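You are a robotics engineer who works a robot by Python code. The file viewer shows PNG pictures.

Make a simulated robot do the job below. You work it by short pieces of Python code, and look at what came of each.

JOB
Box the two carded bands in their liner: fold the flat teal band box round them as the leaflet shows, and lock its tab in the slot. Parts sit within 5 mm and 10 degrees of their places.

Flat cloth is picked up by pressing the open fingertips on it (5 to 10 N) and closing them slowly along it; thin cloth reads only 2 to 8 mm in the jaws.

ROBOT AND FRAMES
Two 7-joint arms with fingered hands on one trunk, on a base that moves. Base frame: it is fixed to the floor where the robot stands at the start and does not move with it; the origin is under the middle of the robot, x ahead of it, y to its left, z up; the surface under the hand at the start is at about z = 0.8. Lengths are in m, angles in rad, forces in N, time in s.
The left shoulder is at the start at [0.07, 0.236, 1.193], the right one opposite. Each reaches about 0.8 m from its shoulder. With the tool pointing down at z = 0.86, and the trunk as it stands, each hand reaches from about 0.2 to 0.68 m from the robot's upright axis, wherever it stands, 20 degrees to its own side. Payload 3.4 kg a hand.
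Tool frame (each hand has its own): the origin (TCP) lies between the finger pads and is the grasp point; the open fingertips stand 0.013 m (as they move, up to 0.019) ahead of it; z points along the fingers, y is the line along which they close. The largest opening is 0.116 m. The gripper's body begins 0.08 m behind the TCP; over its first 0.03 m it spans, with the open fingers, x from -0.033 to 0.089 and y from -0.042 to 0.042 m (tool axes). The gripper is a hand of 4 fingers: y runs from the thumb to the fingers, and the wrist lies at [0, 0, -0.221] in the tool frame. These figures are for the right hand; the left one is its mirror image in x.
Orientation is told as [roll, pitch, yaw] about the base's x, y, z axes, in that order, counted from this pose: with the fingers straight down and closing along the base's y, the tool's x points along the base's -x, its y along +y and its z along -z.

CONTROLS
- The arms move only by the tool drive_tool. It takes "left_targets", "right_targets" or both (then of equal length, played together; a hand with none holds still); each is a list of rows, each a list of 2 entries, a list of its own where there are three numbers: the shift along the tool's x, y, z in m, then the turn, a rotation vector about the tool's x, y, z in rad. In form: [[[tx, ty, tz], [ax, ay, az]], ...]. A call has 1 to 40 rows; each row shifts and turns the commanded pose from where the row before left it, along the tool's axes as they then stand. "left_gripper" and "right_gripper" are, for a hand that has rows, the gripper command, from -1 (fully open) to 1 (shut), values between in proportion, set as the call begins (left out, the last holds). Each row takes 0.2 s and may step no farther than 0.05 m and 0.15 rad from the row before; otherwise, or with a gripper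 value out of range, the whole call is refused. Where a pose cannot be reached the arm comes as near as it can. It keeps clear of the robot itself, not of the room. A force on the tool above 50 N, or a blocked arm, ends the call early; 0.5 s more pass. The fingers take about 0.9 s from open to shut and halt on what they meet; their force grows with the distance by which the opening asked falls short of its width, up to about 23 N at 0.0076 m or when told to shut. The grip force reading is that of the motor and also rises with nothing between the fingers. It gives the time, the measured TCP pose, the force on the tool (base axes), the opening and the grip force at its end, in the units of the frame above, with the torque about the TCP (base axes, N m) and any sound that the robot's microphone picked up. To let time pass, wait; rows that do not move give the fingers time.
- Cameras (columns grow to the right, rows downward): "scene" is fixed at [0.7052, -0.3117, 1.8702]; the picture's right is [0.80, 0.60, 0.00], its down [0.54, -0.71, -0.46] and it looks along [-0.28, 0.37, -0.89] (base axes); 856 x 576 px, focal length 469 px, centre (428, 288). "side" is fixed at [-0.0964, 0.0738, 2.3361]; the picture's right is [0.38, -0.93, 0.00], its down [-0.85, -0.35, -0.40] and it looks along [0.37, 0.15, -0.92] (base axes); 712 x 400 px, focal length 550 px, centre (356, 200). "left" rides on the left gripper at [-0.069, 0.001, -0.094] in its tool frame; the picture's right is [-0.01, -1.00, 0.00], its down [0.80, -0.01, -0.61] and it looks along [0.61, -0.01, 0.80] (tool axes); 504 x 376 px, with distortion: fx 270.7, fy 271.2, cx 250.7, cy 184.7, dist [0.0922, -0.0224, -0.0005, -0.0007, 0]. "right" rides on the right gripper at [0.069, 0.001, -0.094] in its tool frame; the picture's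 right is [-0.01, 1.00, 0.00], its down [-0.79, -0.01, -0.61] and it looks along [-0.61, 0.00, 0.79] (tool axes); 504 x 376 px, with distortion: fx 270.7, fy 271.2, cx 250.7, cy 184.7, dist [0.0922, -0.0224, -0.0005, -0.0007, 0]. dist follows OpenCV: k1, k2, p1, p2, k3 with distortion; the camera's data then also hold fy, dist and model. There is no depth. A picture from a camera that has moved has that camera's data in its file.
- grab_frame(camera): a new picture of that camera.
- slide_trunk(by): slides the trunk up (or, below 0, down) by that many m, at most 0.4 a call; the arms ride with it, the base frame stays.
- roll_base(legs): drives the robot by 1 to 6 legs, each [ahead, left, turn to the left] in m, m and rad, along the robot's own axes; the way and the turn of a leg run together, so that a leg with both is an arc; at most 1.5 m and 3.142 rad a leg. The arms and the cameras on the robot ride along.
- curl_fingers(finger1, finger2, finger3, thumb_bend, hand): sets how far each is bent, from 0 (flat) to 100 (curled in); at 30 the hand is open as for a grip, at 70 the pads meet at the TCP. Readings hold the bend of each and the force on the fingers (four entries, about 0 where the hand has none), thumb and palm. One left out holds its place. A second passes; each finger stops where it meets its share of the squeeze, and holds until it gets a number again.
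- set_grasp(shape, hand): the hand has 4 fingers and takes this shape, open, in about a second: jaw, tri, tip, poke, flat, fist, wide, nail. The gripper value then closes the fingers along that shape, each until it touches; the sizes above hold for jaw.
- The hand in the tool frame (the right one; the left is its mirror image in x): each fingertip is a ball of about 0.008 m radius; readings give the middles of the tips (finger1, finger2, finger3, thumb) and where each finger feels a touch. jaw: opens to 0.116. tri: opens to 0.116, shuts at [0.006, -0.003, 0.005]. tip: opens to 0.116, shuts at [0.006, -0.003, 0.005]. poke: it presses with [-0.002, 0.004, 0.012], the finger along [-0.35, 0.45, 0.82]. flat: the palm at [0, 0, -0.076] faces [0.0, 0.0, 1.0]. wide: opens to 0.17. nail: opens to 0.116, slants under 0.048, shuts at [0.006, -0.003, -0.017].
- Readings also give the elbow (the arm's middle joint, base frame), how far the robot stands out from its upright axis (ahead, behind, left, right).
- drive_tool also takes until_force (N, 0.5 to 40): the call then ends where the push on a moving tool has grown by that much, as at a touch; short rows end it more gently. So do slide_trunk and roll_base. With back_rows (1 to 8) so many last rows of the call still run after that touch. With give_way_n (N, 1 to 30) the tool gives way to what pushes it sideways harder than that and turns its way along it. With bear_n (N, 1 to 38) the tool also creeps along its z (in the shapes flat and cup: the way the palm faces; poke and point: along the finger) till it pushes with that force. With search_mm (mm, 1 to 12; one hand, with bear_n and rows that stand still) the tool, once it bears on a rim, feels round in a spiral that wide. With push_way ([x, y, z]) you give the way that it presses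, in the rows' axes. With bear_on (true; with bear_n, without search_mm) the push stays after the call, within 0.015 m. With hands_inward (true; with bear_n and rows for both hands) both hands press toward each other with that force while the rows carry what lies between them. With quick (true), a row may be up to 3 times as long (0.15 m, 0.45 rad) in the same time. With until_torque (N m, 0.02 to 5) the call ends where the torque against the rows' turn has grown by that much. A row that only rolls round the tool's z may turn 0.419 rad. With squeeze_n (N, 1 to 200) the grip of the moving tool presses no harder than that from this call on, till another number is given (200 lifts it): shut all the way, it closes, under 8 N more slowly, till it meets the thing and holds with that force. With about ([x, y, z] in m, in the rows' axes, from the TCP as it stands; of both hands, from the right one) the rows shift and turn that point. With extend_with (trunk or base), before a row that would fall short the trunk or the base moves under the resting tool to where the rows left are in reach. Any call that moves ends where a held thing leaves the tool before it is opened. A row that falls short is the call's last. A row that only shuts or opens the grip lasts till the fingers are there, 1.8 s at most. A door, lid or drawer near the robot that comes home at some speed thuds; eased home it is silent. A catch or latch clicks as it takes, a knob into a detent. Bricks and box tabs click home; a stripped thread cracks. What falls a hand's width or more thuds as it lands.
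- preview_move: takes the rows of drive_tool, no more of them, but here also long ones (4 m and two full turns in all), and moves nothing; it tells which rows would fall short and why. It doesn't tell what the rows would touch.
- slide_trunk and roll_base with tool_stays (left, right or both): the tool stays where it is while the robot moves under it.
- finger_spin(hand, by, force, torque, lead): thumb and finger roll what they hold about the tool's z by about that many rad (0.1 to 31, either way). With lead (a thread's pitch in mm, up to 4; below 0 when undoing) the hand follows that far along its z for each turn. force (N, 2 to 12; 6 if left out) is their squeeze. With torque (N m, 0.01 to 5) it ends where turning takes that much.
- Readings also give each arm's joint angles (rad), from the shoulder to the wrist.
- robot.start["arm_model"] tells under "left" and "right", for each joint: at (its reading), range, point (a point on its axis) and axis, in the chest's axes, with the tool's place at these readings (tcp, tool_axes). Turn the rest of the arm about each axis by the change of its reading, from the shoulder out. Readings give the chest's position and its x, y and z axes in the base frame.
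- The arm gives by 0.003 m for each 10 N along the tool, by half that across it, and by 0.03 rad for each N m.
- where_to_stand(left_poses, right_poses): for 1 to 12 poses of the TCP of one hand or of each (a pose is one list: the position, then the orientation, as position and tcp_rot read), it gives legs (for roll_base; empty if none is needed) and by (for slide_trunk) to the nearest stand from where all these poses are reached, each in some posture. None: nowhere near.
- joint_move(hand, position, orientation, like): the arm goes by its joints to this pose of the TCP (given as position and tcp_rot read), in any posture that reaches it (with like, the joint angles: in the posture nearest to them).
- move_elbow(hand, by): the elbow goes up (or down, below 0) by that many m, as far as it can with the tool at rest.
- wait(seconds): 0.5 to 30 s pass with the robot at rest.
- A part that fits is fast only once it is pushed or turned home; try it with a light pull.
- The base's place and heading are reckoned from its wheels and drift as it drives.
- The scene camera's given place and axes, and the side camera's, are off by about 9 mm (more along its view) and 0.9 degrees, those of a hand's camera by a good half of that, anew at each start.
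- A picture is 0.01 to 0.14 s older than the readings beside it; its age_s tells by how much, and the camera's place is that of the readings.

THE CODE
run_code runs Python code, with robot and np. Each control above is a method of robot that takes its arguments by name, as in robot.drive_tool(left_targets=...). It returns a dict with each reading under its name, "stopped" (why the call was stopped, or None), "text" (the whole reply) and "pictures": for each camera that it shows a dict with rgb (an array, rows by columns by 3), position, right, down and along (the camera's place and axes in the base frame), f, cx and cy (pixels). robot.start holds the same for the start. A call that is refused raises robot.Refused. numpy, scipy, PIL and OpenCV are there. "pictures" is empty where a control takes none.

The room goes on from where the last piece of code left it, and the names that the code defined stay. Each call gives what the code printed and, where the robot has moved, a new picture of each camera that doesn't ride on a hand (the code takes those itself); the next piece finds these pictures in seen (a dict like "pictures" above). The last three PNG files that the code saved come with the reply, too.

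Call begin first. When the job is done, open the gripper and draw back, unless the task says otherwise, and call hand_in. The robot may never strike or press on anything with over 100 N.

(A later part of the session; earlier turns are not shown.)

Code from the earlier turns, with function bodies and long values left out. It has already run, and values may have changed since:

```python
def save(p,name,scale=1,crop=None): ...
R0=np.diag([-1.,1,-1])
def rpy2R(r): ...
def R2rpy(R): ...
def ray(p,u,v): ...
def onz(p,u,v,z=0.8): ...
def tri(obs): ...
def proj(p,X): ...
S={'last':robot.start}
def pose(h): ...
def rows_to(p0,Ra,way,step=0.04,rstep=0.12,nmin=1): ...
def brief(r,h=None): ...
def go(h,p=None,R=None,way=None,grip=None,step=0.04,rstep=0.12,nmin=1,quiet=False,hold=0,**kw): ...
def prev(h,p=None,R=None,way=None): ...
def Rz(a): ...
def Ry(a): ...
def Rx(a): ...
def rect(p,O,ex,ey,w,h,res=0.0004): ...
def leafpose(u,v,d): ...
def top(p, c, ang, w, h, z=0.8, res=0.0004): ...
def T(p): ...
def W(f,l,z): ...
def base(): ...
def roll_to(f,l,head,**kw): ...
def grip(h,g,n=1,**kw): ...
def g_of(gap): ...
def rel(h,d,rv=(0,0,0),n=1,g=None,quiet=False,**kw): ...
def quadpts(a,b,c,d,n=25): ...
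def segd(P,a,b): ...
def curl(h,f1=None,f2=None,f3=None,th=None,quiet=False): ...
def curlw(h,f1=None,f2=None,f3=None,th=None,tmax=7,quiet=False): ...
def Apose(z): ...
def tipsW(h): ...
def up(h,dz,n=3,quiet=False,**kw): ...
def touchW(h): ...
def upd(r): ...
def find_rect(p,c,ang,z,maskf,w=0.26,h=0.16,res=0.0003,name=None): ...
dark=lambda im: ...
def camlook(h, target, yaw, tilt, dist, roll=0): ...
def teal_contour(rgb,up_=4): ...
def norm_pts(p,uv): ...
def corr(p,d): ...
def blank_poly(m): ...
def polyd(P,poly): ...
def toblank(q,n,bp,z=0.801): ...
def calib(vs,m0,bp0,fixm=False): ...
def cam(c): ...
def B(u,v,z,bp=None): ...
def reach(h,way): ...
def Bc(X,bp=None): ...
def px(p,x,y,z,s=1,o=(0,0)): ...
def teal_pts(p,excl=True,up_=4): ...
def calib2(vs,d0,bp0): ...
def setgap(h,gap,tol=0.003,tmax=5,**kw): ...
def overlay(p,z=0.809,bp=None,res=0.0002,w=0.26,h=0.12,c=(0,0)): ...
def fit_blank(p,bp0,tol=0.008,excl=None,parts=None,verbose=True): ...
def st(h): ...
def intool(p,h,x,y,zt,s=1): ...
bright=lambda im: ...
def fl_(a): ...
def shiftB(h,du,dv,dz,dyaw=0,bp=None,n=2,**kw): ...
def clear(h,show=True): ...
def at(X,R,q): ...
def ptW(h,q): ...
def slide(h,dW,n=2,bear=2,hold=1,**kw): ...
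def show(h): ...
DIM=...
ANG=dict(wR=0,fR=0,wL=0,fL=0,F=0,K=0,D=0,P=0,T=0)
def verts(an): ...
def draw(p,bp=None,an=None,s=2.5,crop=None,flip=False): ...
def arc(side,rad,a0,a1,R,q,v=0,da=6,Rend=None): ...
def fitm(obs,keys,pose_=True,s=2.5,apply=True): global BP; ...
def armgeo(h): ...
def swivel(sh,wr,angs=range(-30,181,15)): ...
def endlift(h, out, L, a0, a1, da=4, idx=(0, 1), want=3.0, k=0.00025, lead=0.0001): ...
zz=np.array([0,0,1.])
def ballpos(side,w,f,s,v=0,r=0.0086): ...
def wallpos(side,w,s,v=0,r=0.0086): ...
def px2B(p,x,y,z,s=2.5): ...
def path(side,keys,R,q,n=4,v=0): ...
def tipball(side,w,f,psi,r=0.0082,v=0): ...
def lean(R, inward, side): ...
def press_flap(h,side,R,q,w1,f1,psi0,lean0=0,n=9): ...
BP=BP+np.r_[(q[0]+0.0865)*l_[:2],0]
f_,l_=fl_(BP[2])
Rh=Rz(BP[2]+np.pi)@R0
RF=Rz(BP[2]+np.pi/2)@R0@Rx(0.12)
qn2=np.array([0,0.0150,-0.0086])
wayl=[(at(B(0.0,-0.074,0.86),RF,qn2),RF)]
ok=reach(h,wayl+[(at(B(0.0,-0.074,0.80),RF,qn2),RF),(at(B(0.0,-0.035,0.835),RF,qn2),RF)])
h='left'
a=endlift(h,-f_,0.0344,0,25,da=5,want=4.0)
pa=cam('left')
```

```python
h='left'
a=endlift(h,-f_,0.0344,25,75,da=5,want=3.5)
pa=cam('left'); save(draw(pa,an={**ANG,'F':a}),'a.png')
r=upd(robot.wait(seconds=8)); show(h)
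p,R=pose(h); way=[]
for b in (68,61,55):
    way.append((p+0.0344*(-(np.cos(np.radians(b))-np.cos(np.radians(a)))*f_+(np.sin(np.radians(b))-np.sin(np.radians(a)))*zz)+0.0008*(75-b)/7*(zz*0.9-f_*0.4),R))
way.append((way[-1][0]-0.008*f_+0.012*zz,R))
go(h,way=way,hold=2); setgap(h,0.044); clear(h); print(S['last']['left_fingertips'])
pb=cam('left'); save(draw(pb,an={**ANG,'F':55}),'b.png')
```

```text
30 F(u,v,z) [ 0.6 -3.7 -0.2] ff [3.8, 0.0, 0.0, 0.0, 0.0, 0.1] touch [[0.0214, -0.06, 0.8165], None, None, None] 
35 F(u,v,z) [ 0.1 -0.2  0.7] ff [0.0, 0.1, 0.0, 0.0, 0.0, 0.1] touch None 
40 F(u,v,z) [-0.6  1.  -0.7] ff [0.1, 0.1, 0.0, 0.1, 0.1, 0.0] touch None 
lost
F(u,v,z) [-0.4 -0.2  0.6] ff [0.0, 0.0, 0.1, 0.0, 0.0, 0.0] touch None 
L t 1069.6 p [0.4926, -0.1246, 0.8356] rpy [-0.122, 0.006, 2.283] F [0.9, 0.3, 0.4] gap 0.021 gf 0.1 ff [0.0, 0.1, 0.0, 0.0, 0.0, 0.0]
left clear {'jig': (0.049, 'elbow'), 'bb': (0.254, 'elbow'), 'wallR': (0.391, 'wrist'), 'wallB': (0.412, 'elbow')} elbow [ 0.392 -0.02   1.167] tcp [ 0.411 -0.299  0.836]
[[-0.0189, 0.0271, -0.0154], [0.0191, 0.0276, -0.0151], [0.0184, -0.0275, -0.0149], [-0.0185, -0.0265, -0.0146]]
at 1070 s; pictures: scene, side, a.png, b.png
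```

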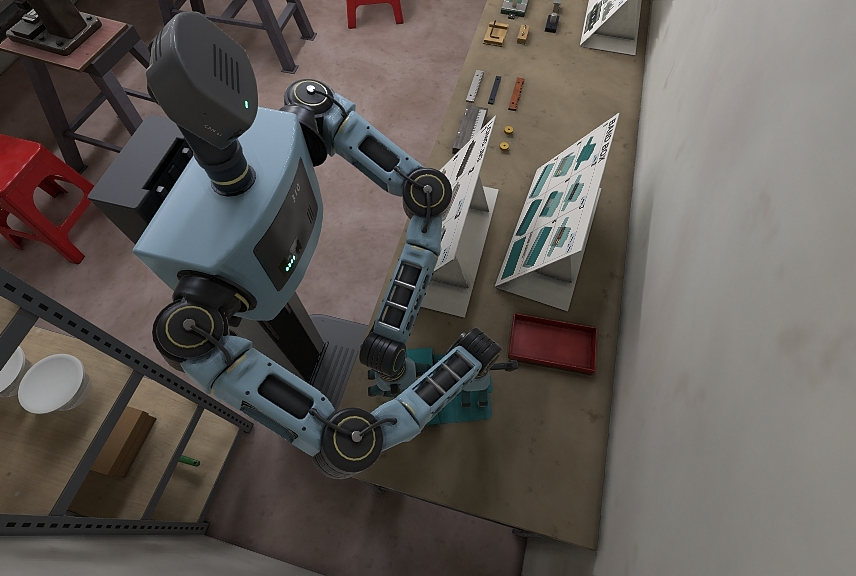

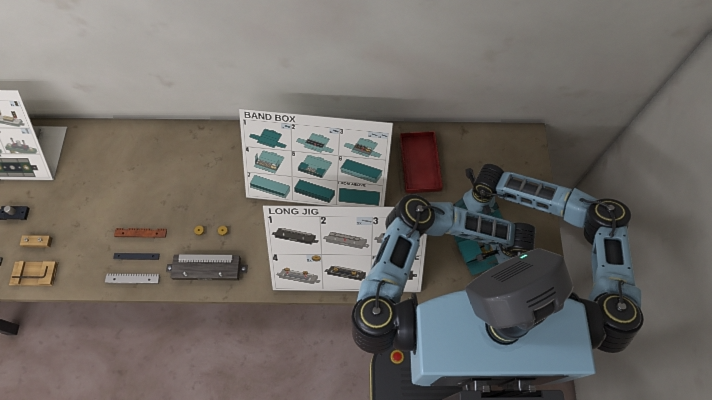

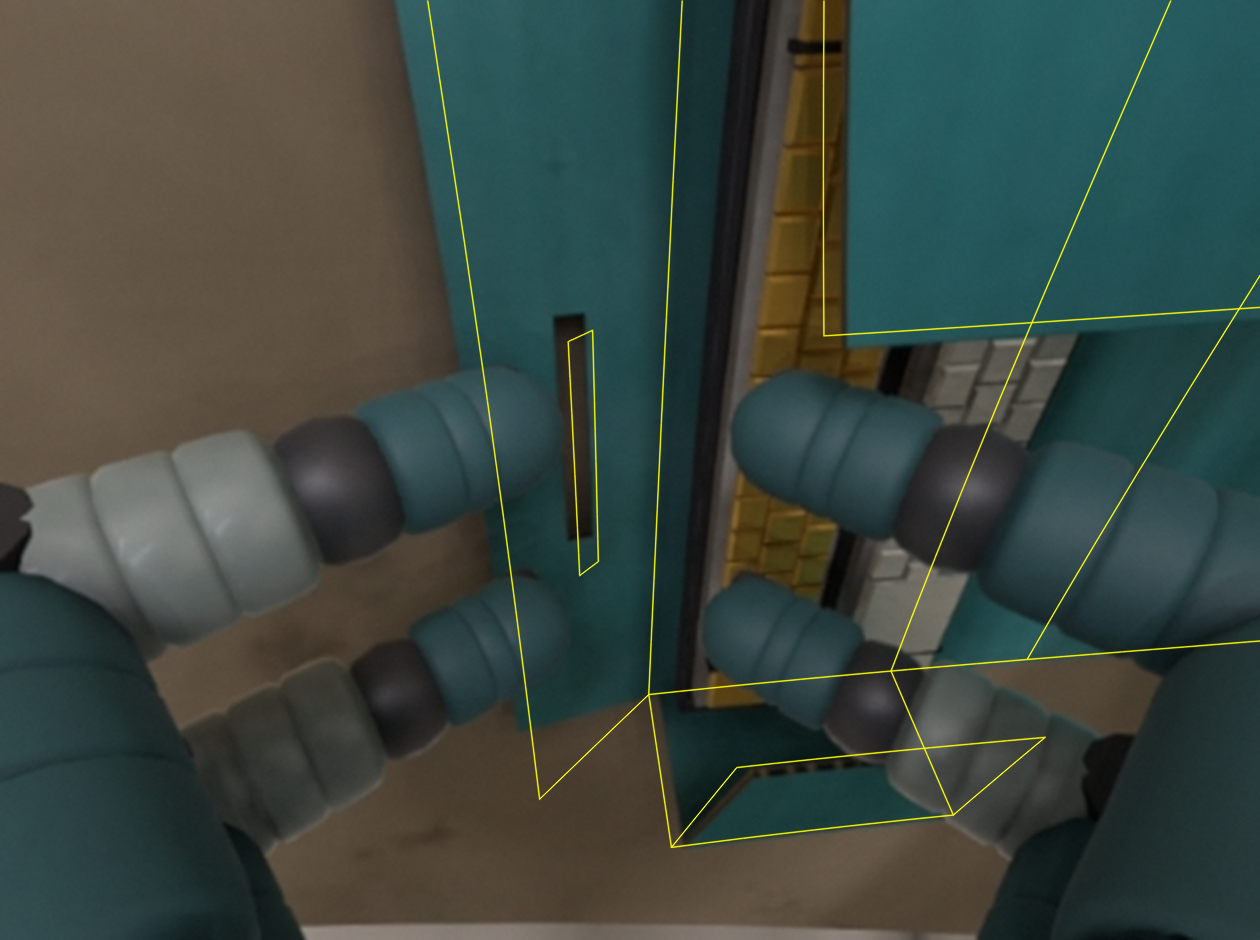

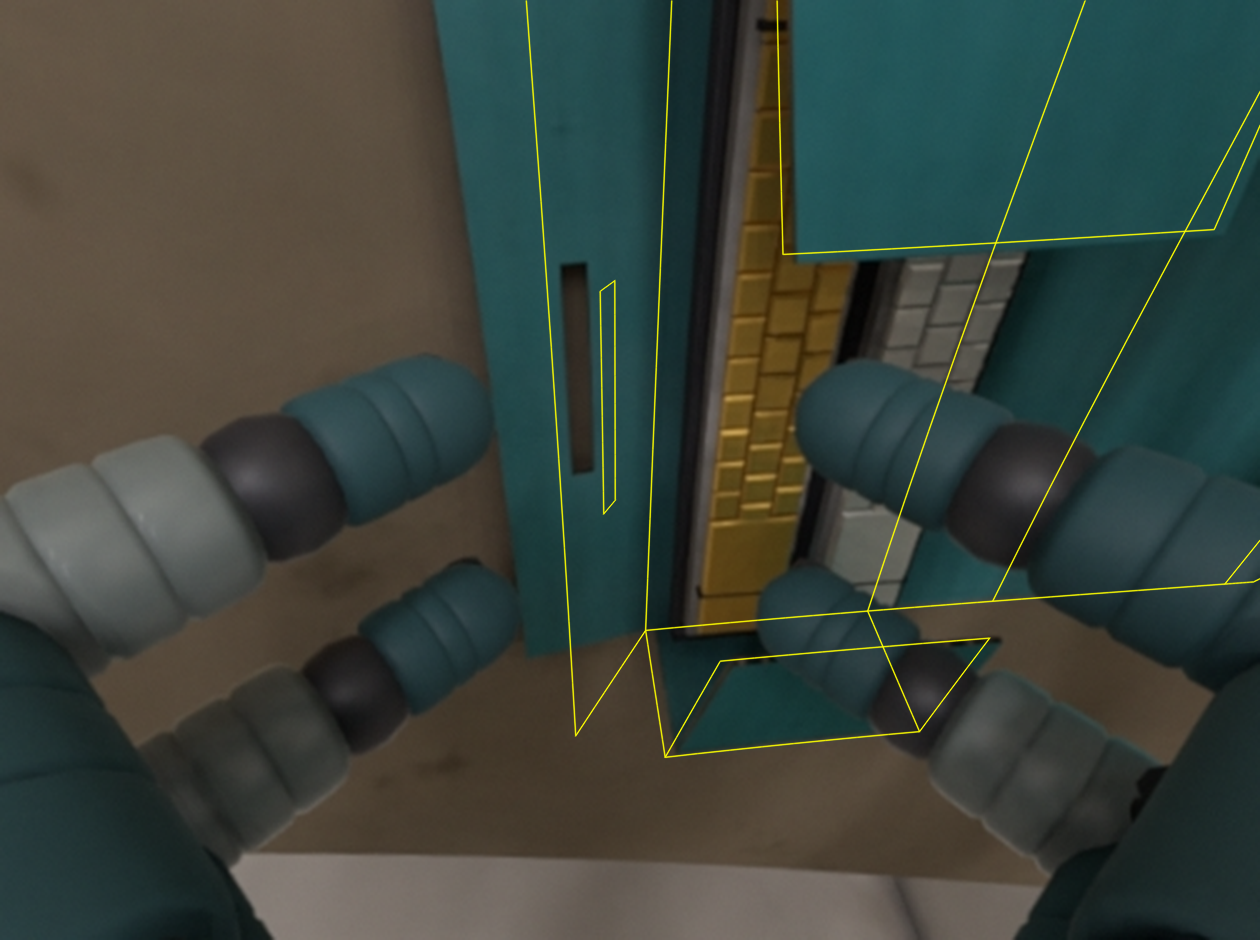

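```python
fitm([(pb,{'FR':(527,659),'s0R':(593,470),'s1R':(572,473),'s0L':(586,262),'s1L':(561,265),'tLf':(799,262),'wRf':(673,759),'cRf':(652,632)})],['F'])
f_,l_=fl_(BP[2])
h='left'
RF2=Rz(BP[2]+np.pi/2)@R0@Rx(0.4); qb2=np.array([0,0.0272,-0.0152])
way=[(at(B(0.002,-0.081,0.83),RF2,qb2),RF2),(at(B(0.002,-0.079,0.813),RF2,qb2),RF2)]
ok=reach(h,way+[(at(B(0.002,-0.04,0.83),RF2,qb2),RF2)]); print(ok)
if ok:
    go(h,way=way,hold=2); clear(h); print(Bc(ptW(h,qb2)))
    up(h,-0.008,n=4,until_force=2,quiet=True)
    r=slide(h,[0,0,0],n=1,bear=1.5); show(h); print(Bc(ptW(h,qb2)))
    pa=cam('left'); save(draw(pa),'a.png')
```

```text
pose [ 0.5261 -0.0997  0.7155] shift [-0.001   0.0024] -0.0 {'F': 7.4} res {}
True
L t 1071.7 p [0.4875, -0.1306, 0.8086] rpy [-0.401, -0.004, 2.284] F [-0.3, 0.0, 0.2] gap 0.0439 gf 0.1 ff [0.1, 0.0, 0.0, 0.0, 0.0, 0.0]
left clear {'jig': (0.042, 'elbow'), 'bb': (0.262, 'elbow'), 'wallR': (0.367, 'wrist'), 'wallB': (0.431, 'f2')} elbow [ 0.367 -0.052  1.125] tcp [ 0.404 -0.303  0.809]
[ 0.0021 -0.0804  0.812 ]
L t 1073.1 p [0.4887, -0.1311, 0.806] rpy [-0.4, -0.004, 2.284] F [-0.5, 0.1, 0.6] gap 0.0439 gf 0.2 ff [0.1, 0.4, 0.0, 0.0, 0.0, 0.0]
  STOPPED: stopped in row 4 (left hand): the force on the tool changed by as much as was asked; the commanded pose now lies on the row's line, as far along as the tool got
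F(u,v,z) [ 0.3 -0.1  1.8] ff [1.1, 2.3, 0.2, 0.0, 0.1, 0.0] touch [[0.0181, -0.0747, 0.8003], [-0.0191, -0.0755, 0.8011], None, None] 
[ 0.0009 -0.0801  0.8092]
at 1074 s; pictures: scene, side, a.png
```

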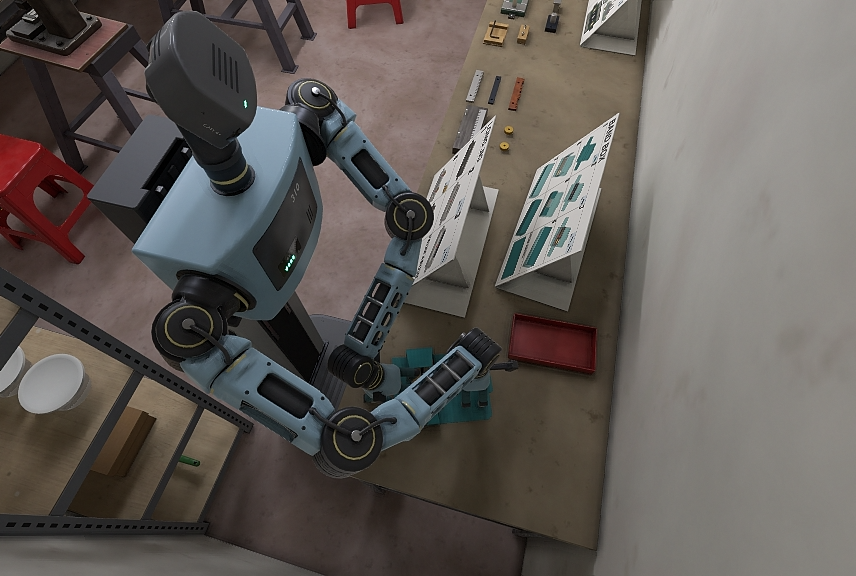

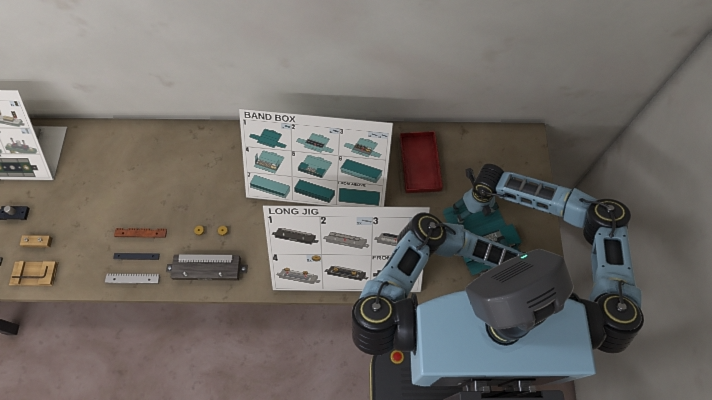

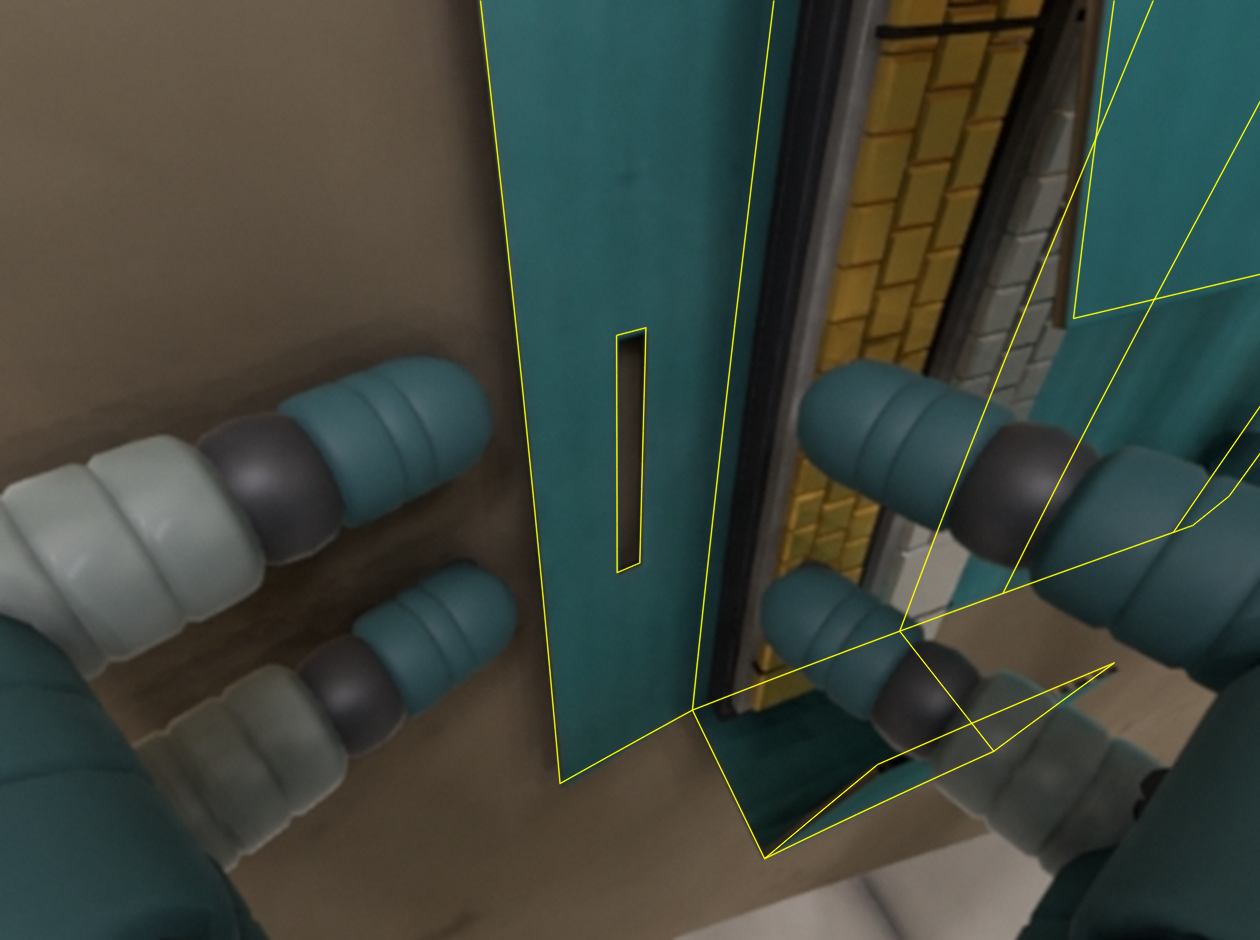

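```python
h='left'
r=slide(h,0.004*f_,n=2,bear=1.5,hold=1); show(h)
for i in range(6):
    r=slide(h,0.0013*f_,n=1,bear=1.5,hold=2); show(h); print(Bc(ptW(h,qb2)))
    if -np.array(r['left_contact_force'])@f_>3.5: break
pa=cam('left'); save(draw(pa),'a.png')
a=endlift(h,-f_,0.0344,5,30,da=5,want=5.0)
pa=cam('left'); save(draw(pa,an={**ANG,'F':a}),'b.png')
```

```text
F(u,v,z) [-0.1 -1.9  1.4] ff [0.2, 1.9, 0.1, 0.0, 0.1, 0.0] touch [None, [-0.0185, -0.0715, 0.7995], None, None] 
F(u,v,z) [-0.4 -0.8  2.2] ff [0.1, 1.6, 0.0, 0.0, 0.0, 0.1] touch [None, [-0.0193, -0.0699, 0.8], None, None] 
[ 0.0009 -0.0744  0.8094]
F(u,v,z) [-0.3 -1.7  2.3] ff [0.4, 1.6, 0.0, 0.1, 0.0, 0.0] touch [[0.0203, -0.0669, 0.8074], [-0.0195, -0.0698, 0.8007], None, None] 
[ 0.0009 -0.0737  0.8096]
F(u,v,z) [-0.5 -3.9  1.8] ff [2.1, 2.1, 0.0, 0.0, 0.0, 0.0] touch [[0.0197, -0.0648, 0.8053], [-0.0177, -0.0666, 0.802], None, None] 
[ 0.0014 -0.0714  0.8092]
10 F(u,v,z) [-0.2 -2.8  0.5] ff [2.0, 1.2, 0.0, 0.0, 0.1, 0.0] touch [[0.0213, -0.0657, 0.8086], [-0.0166, -0.0656, 0.8086], None, None] 
15 F(u,v,z) [-0.2 -3.9  0.4] ff [2.3, 1.5, 0.0, 0.1, 0.0, 0.0] touch [[0.021, -0.0641, 0.8114], [-0.0177, -0.0634, 0.8113], None, None] 
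20 F(u,v,z) [ 0.3 -4.3  0.9] ff [2.6, 1.5, 0.0, 0.1, 0.1, 0.1] touch [[0.0183, -0.0631, 0.8132], [-0.0184, -0.0641, 0.8141], None, None] 
25 F(u,v,z) [-0.2 -4.2  1. ] ff [2.4, 1.6, 0.0, 0.0, 0.0, 0.1] touch [[0.0197, -0.0624, 0.8159], [-0.0173, -0.0625, 0.8157], None, None] 
30 F(u,v,z) [ 0.3 -5.3  1.8] ff [3.2, 2.5, 0.0, 0.0, 0.1, 0.0] touch [[0.02, -0.0619, 0.8176], [-0.0173, -0.062, 0.8165], None, None]
at 1082 s; pictures: scene, side, a.png, b.png
```

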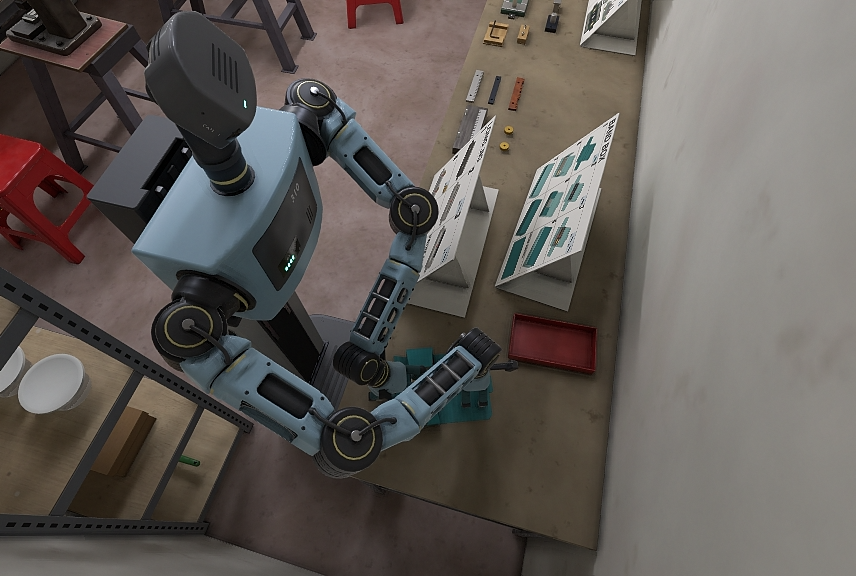

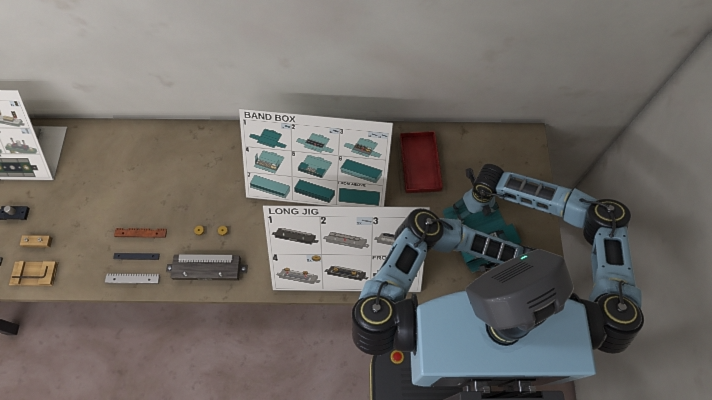

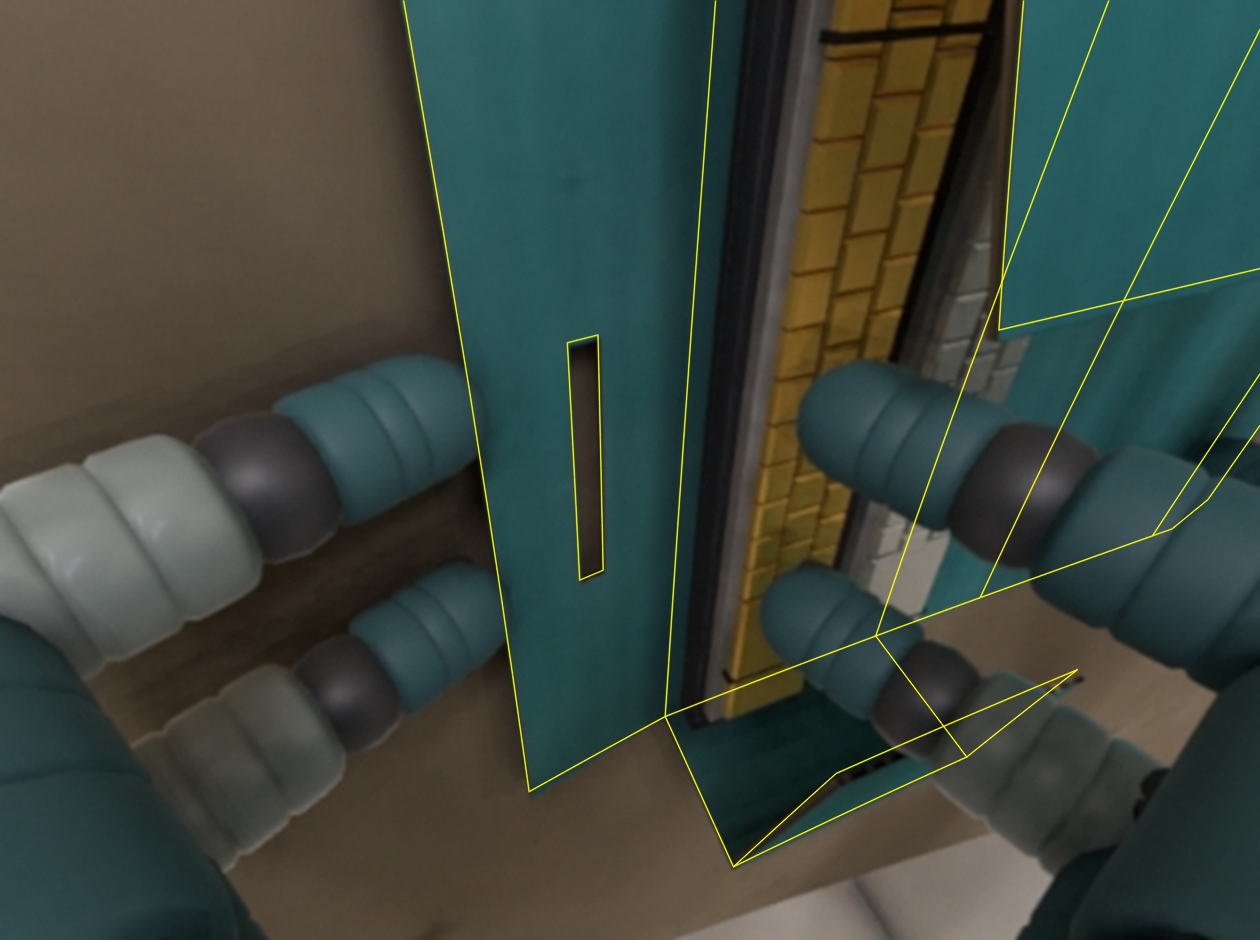

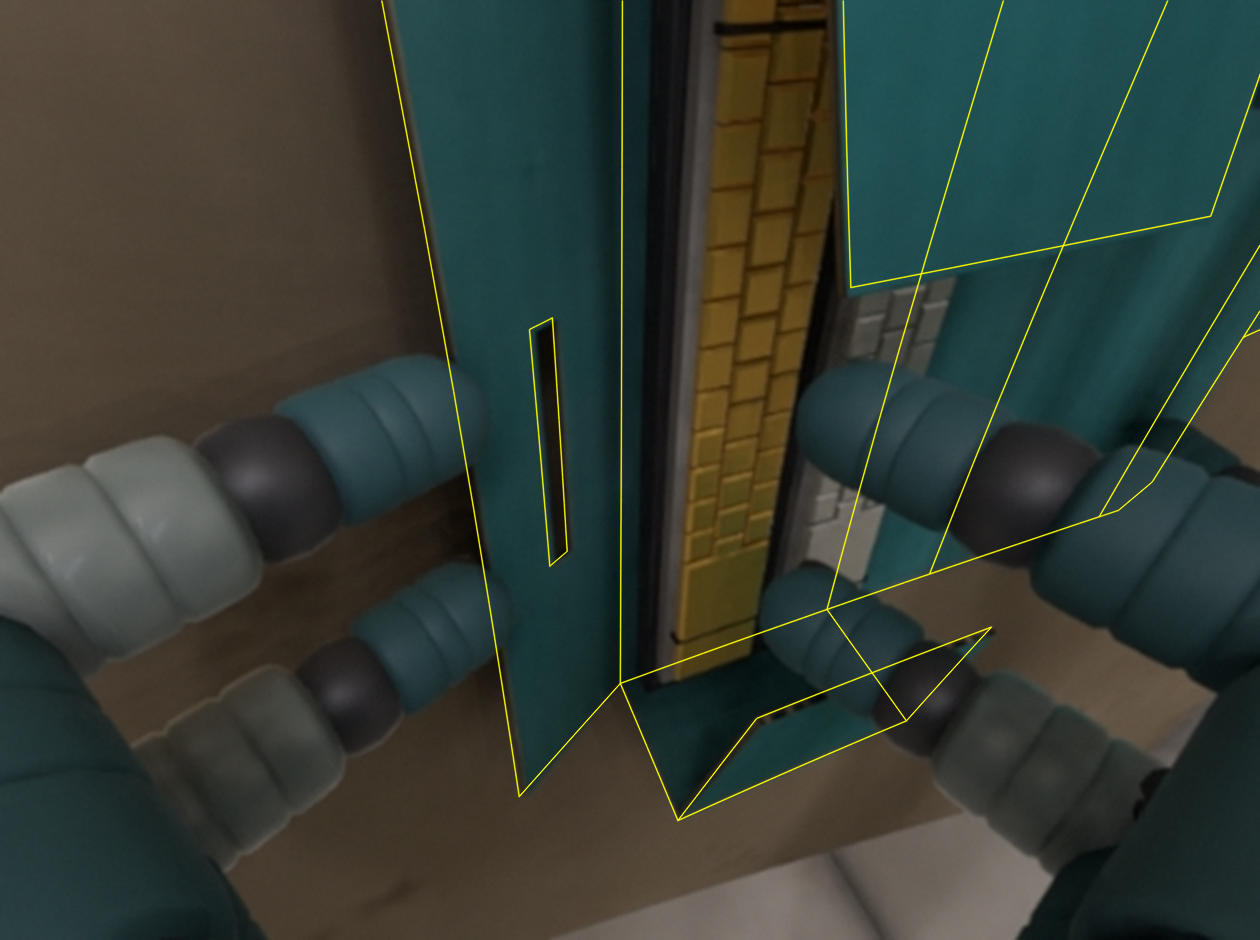

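```python
h='left'
a=endlift(h,-f_,0.0344,30,55,da=5,want=4.5)
r=upd(robot.wait(seconds=8)); show(h)
p,R=pose(h); way=[]
for b in (49,43):
    way.append((p+0.0344*(-(np.cos(np.radians(b))-np.cos(np.radians(a)))*f_+(np.sin(np.radians(b))-np.sin(np.radians(a)))*zz)+0.0015*(a-b)/6*(zz*0.5-f_*0.8),R))
way.append((at(B(0.002,-0.076,0.826),RF2,qb2),RF2))
way.append((at(B(0.002,-0.074,0.8125),RF2,qb2),RF2))
go(h,way=way,hold=2); clear(h); show(h)
pb=cam('left'); save(draw(pb,an={**ANG,'F':38}),'b.png')
```

```text
35 F(u,v,z) [ 0.2 -4.8  2.6] ff [2.5, 1.9, 0.1, 0.0, 0.0, 0.1] touch [[0.0216, -0.0586, 0.8217], [-0.0167, -0.0592, 0.8208], None, None] 
40 F(u,v,z) [-0.6 -5.1  1.7] ff [2.4, 1.9, 0.0, 0.0, 0.1, 0.0] touch [[0.0205, -0.0588, 0.8229], [-0.0172, -0.0583, 0.8218], None, None] 
45 F(u,v,z) [ 0.9 -4.8  2.2] ff [2.4, 2.3, 0.0, 0.0, 0.1, 0.0] touch [[0.0219, -0.0557, 0.8258], [-0.0165, -0.0564, 0.8238], None, None] 
50 F(u,v,z) [ 0.8 -3.7  2.5] ff [2.1, 1.8, 0.0, 0.0, 0.1, 0.1] touch [[0.0202, -0.0543, 0.826], [-0.018, -0.055, 0.8255], None, None] 
55 F(u,v,z) [ 1.8 -3.9  3.9] ff [3.0, 1.9, 0.0, 0.1, 0.0, 0.0] touch [[0.021, -0.0536, 0.8276], [-0.0173, -0.0532, 0.8282], None, None] 
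F(u,v,z) [ 0.2 -4.5  4.6] ff [3.6, 2.4, 0.1, 0.0, 0.0, 0.1] touch [[0.0193, -0.0532, 0.8291], [-0.0188, -0.0529, 0.8295], None, None] 
L t 1095.1 p [0.4932, -0.125, 0.8077] rpy [-0.401, -0.006, 2.281] F [-0.4, 0.7, 0.0] gap 0.0437 gf 0.0 ff [0.1, 0.0, 0.0, 0.1, 0.0, 0.0]
left clear {'jig': (0.043, 'elbow'), 'bb': (0.263, 'elbow'), 'wallR': (0.369, 'wrist'), 'wallB': (0.423, 'f2')} elbow [ 0.366 -0.048  1.126] tcp [ 0.411 -0.3    0.808]
F(u,v,z) [0.8 0.2 0. ] ff [0.1, 0.0, 0.0, 0.1, 0.0, 0.0] touch None
at 1095 s; pictures: scene, side, b.png
```

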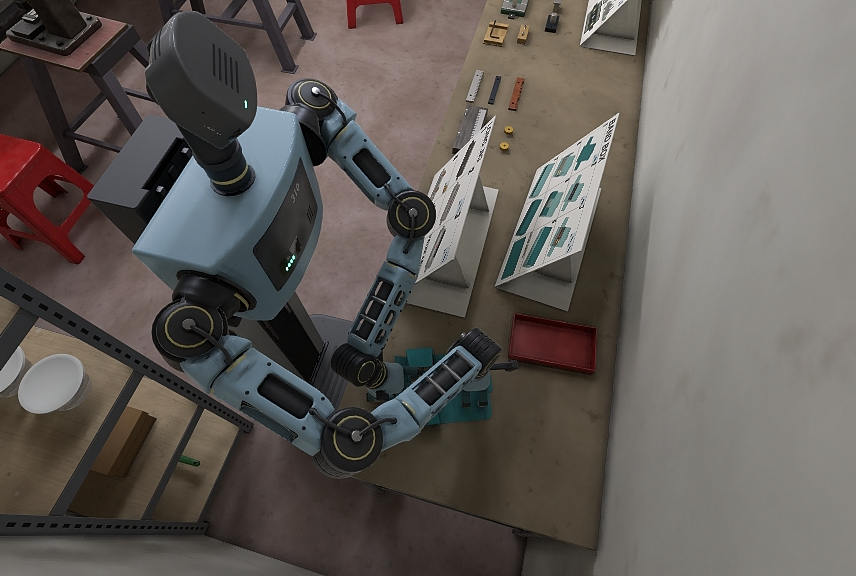

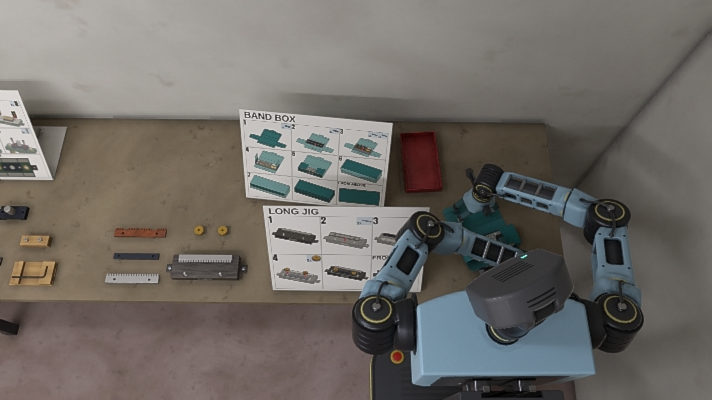

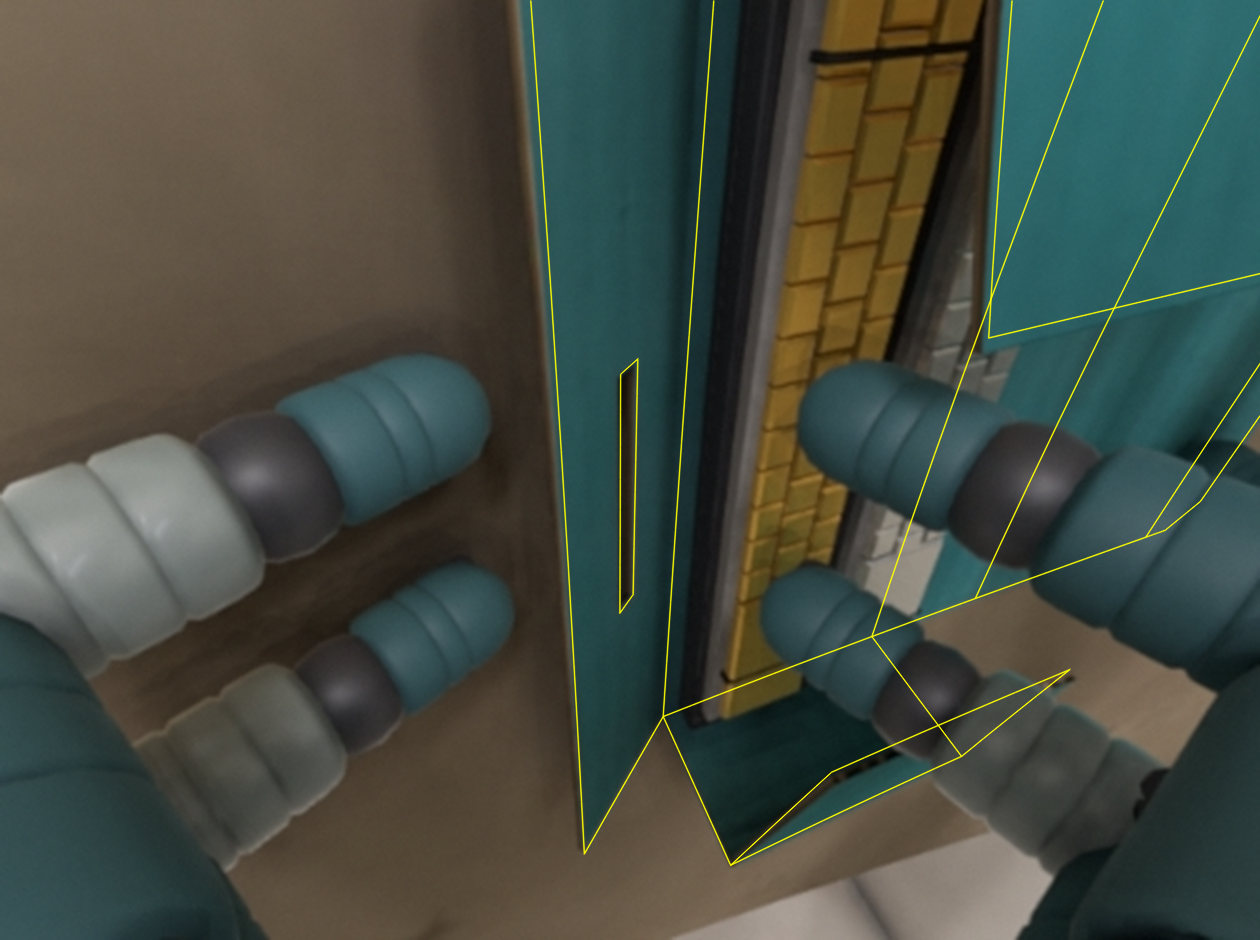

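```python
h='left'
def frontpos(a,s,u=0.0015,r=0.0086):
    t=np.radians(a); return B(u,-(DIM['b']+s*np.cos(t)+r*np.sin(t)),0.8006+s*np.sin(t)-r*np.cos(t))
way=[(at(frontpos(a,0.028),RF2,qb2),RF2) for a in range(36,85,6)]
go(h,way=way,hold=2); show(h); print(Bc(ptW(h,qb2)))
for i in range(9):
    r=shiftB(h,0,0.0012,0,n=1); show(h); q=Bc(ptW(h,qb2)); print(q)
    if sum(r['left_finger forces'][:2])>3.5: break
pb=cam('left'); save(draw(pb,an={**ANG,'F':92}),'b.png')
pa=cam('right'); save(draw(pa,an={**ANG,'F':92}),'a.png')
```

```text
L t 1097.4 p [0.5141, -0.1056, 0.8239] rpy [-0.402, 0.004, 2.292] F [-1.6, -1.0, 0.0] gap 0.044 gf 0.0 ff [0.8, 1.0, 0.0, 0.0, 0.1, 0.1]
F(u,v,z) [ 0.3 -1.9  0. ] ff [0.8, 1.0, 0.0, 0.0, 0.1, 0.1] touch [[0.0221, -0.0381, 0.8273], [-0.0157, -0.0375, 0.8278], None, None] 
[ 0.0033 -0.0439  0.8272]
F(u,v,z) [ 0.9 -1.8  0. ] ff [1.0, 0.9, 0.0, 0.1, 0.0, 0.1] touch [[0.0213, -0.0372, 0.8274], [-0.0156, -0.037, 0.8275], None, None] 
[ 0.0033 -0.0437  0.8272]
F(u,v,z) [-0.4 -1.8  0. ] ff [1.0, 0.9, 0.0, 0.0, 0.1, 0.0] touch [[0.0212, -0.0345, 0.8258], [-0.0165, -0.0345, 0.8267], None, None] 
[ 0.0026 -0.0417  0.8263]
F(u,v,z) [ 0.6 -2.1 -0.5] ff [0.9, 0.9, 0.1, 0.0, 0.0, 0.0] touch [[0.0213, -0.0326, 0.827], [-0.0172, -0.0319, 0.8264], None, None] 
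[ 0.0022 -0.0392  0.8271]
F(u,v,z) [-0.1 -2.  -0.1] ff [1.0, 0.8, 0.1, 0.0, 0.0, 0.1] touch [[0.0206, -0.0331, 0.8259], [-0.016, -0.0329, 0.8259], None, None] 
[ 0.0024 -0.0398  0.8262]
F(u,v,z) [ 0.2 -1.7 -0.5] ff [1.5, 0.9, 0.0, 0.0, 0.0, 0.1] touch [[0.0207, -0.0315, 0.8271], [-0.017, -0.0307, 0.8265], None, None] 
[ 0.002  -0.038   0.8282]
F(u,v,z) [-1.4 -2.2 -0.6] ff [1.5, 1.2, 0.1, 0.0, 0.1, 0.1] touch [[0.021, -0.0321, 0.8257], [-0.0171, -0.0304, 0.8271], None, None] 
[ 0.002  -0.038   0.8282]
F(u,v,z) [-1.  -5.7  0.9] ff [3.1, 2.7, 0.0, 0.1, 0.0, 0.1] touch [[0.0211, -0.0311, 0.827], [-0.0176, -0.0311, 0.8264], None, None] 
[ 0.0019 -0.0373  0.8272]
at 1102 s; pictures: scene, side, b.png, a.png
```

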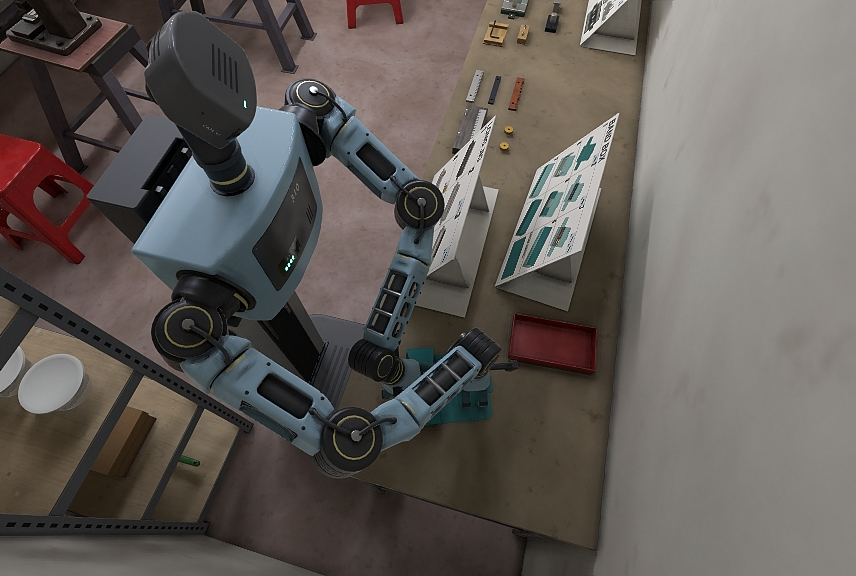

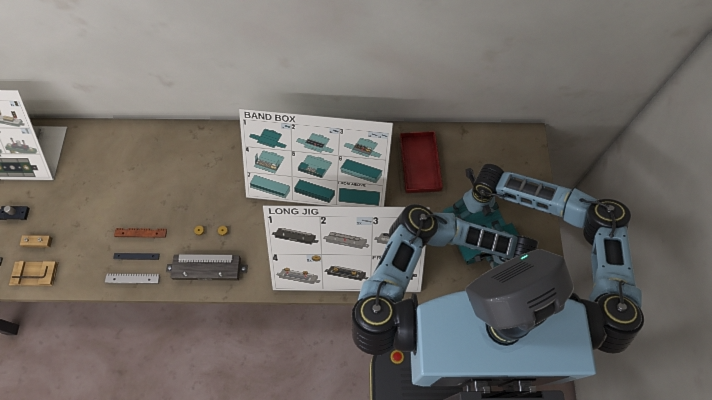

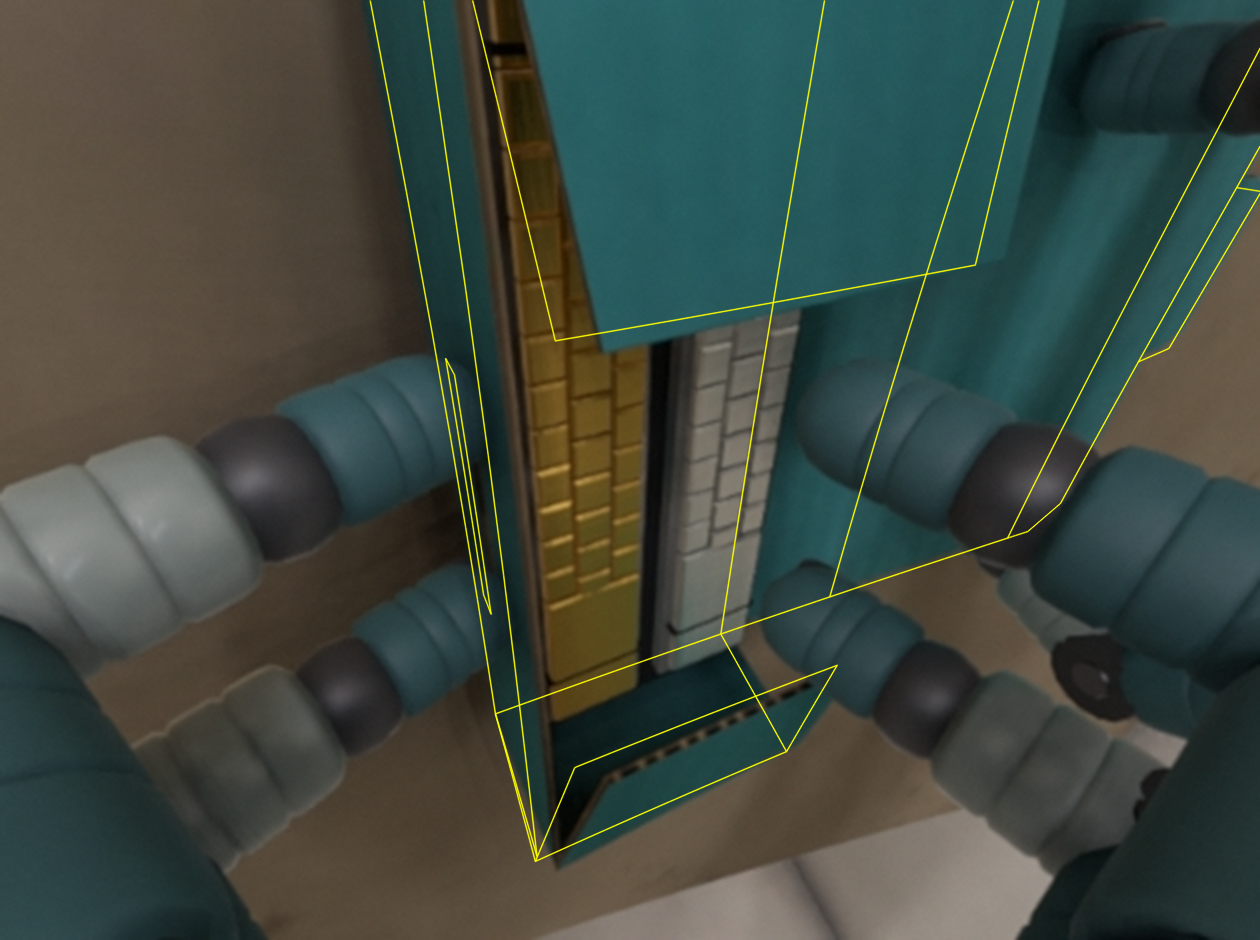

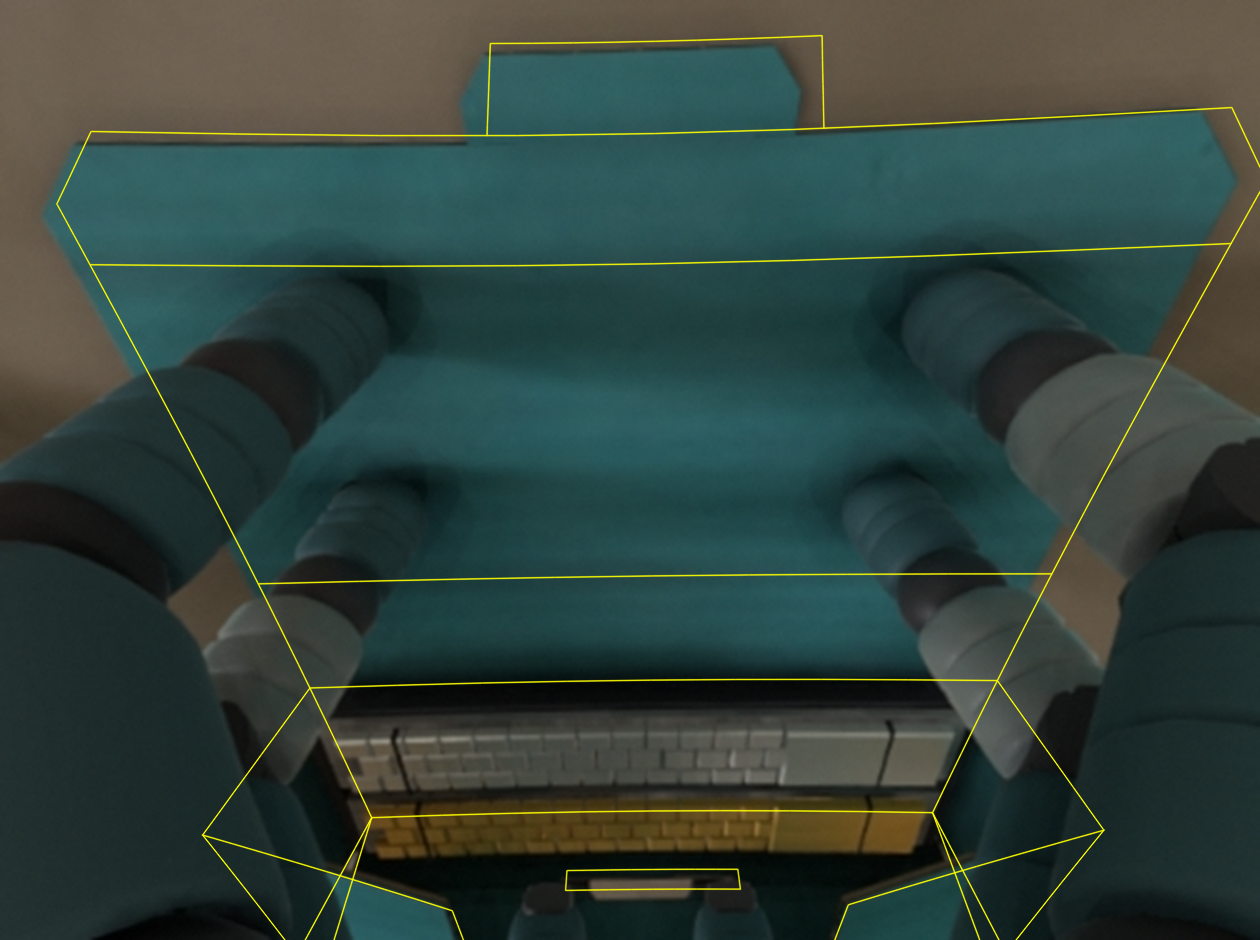

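```python
h='left'
r=shiftB(h,0,-0.0005,0,n=1); show(h)
r=upd(robot.wait(seconds=30)); show(h)
r=upd(robot.wait(seconds=15)); show(h)
p,R=pose(h)
go(h,way=[(p-0.008*f_,R),(p-0.016*f_+0.002*zz,R),(p-0.02*f_+0.03*zz,R)],step=0.008,hold=2); clear(h)
pb=cam('left'); save(draw(pb,an={**ANG,'F':72}),'b.png')
```

```text
F(u,v,z) [ 0.3 -5.7  1.4] ff [3.0, 2.3, 0.0, 0.0, 0.1, 0.0] touch [[0.0209, -0.0312, 0.8263], [-0.0172, -0.0311, 0.8269], None, None] 
F(u,v,z) [ 1.2 -3.5  0.7] ff [2.6, 1.7, 0.0, 0.0, 0.1, 0.0] touch [[0.0213, -0.0316, 0.8258], [-0.0168, -0.031, 0.8252], None, None] 
F(u,v,z) [ 0.1 -4.7  0.8] ff [2.5, 1.7, 0.1, 0.0, 0.1, 0.0] touch [[0.0207, -0.0303, 0.8257], [-0.017, -0.0303, 0.8257], None, None] 
L t 1149.4 p [0.5053, -0.1139, 0.8529] rpy [-0.401, 0.002, 2.291] F [-0.3, 0.2, 0.3] gap 0.0434 gf 0.0 ff [0.0, 0.0, 0.0, 0.0, 0.0, 0.1]
left clear {'jig': (0.041, 'elbow'), 'bb': (0.254, 'elbow'), 'wallR': (0.376, 'wrist'), 'wallB': (0.408, 'f2')} elbow [ 0.383 -0.031  1.147] tcp [ 0.427 -0.294  0.853]
at 1149 s; pictures: scene, side, b.png
```

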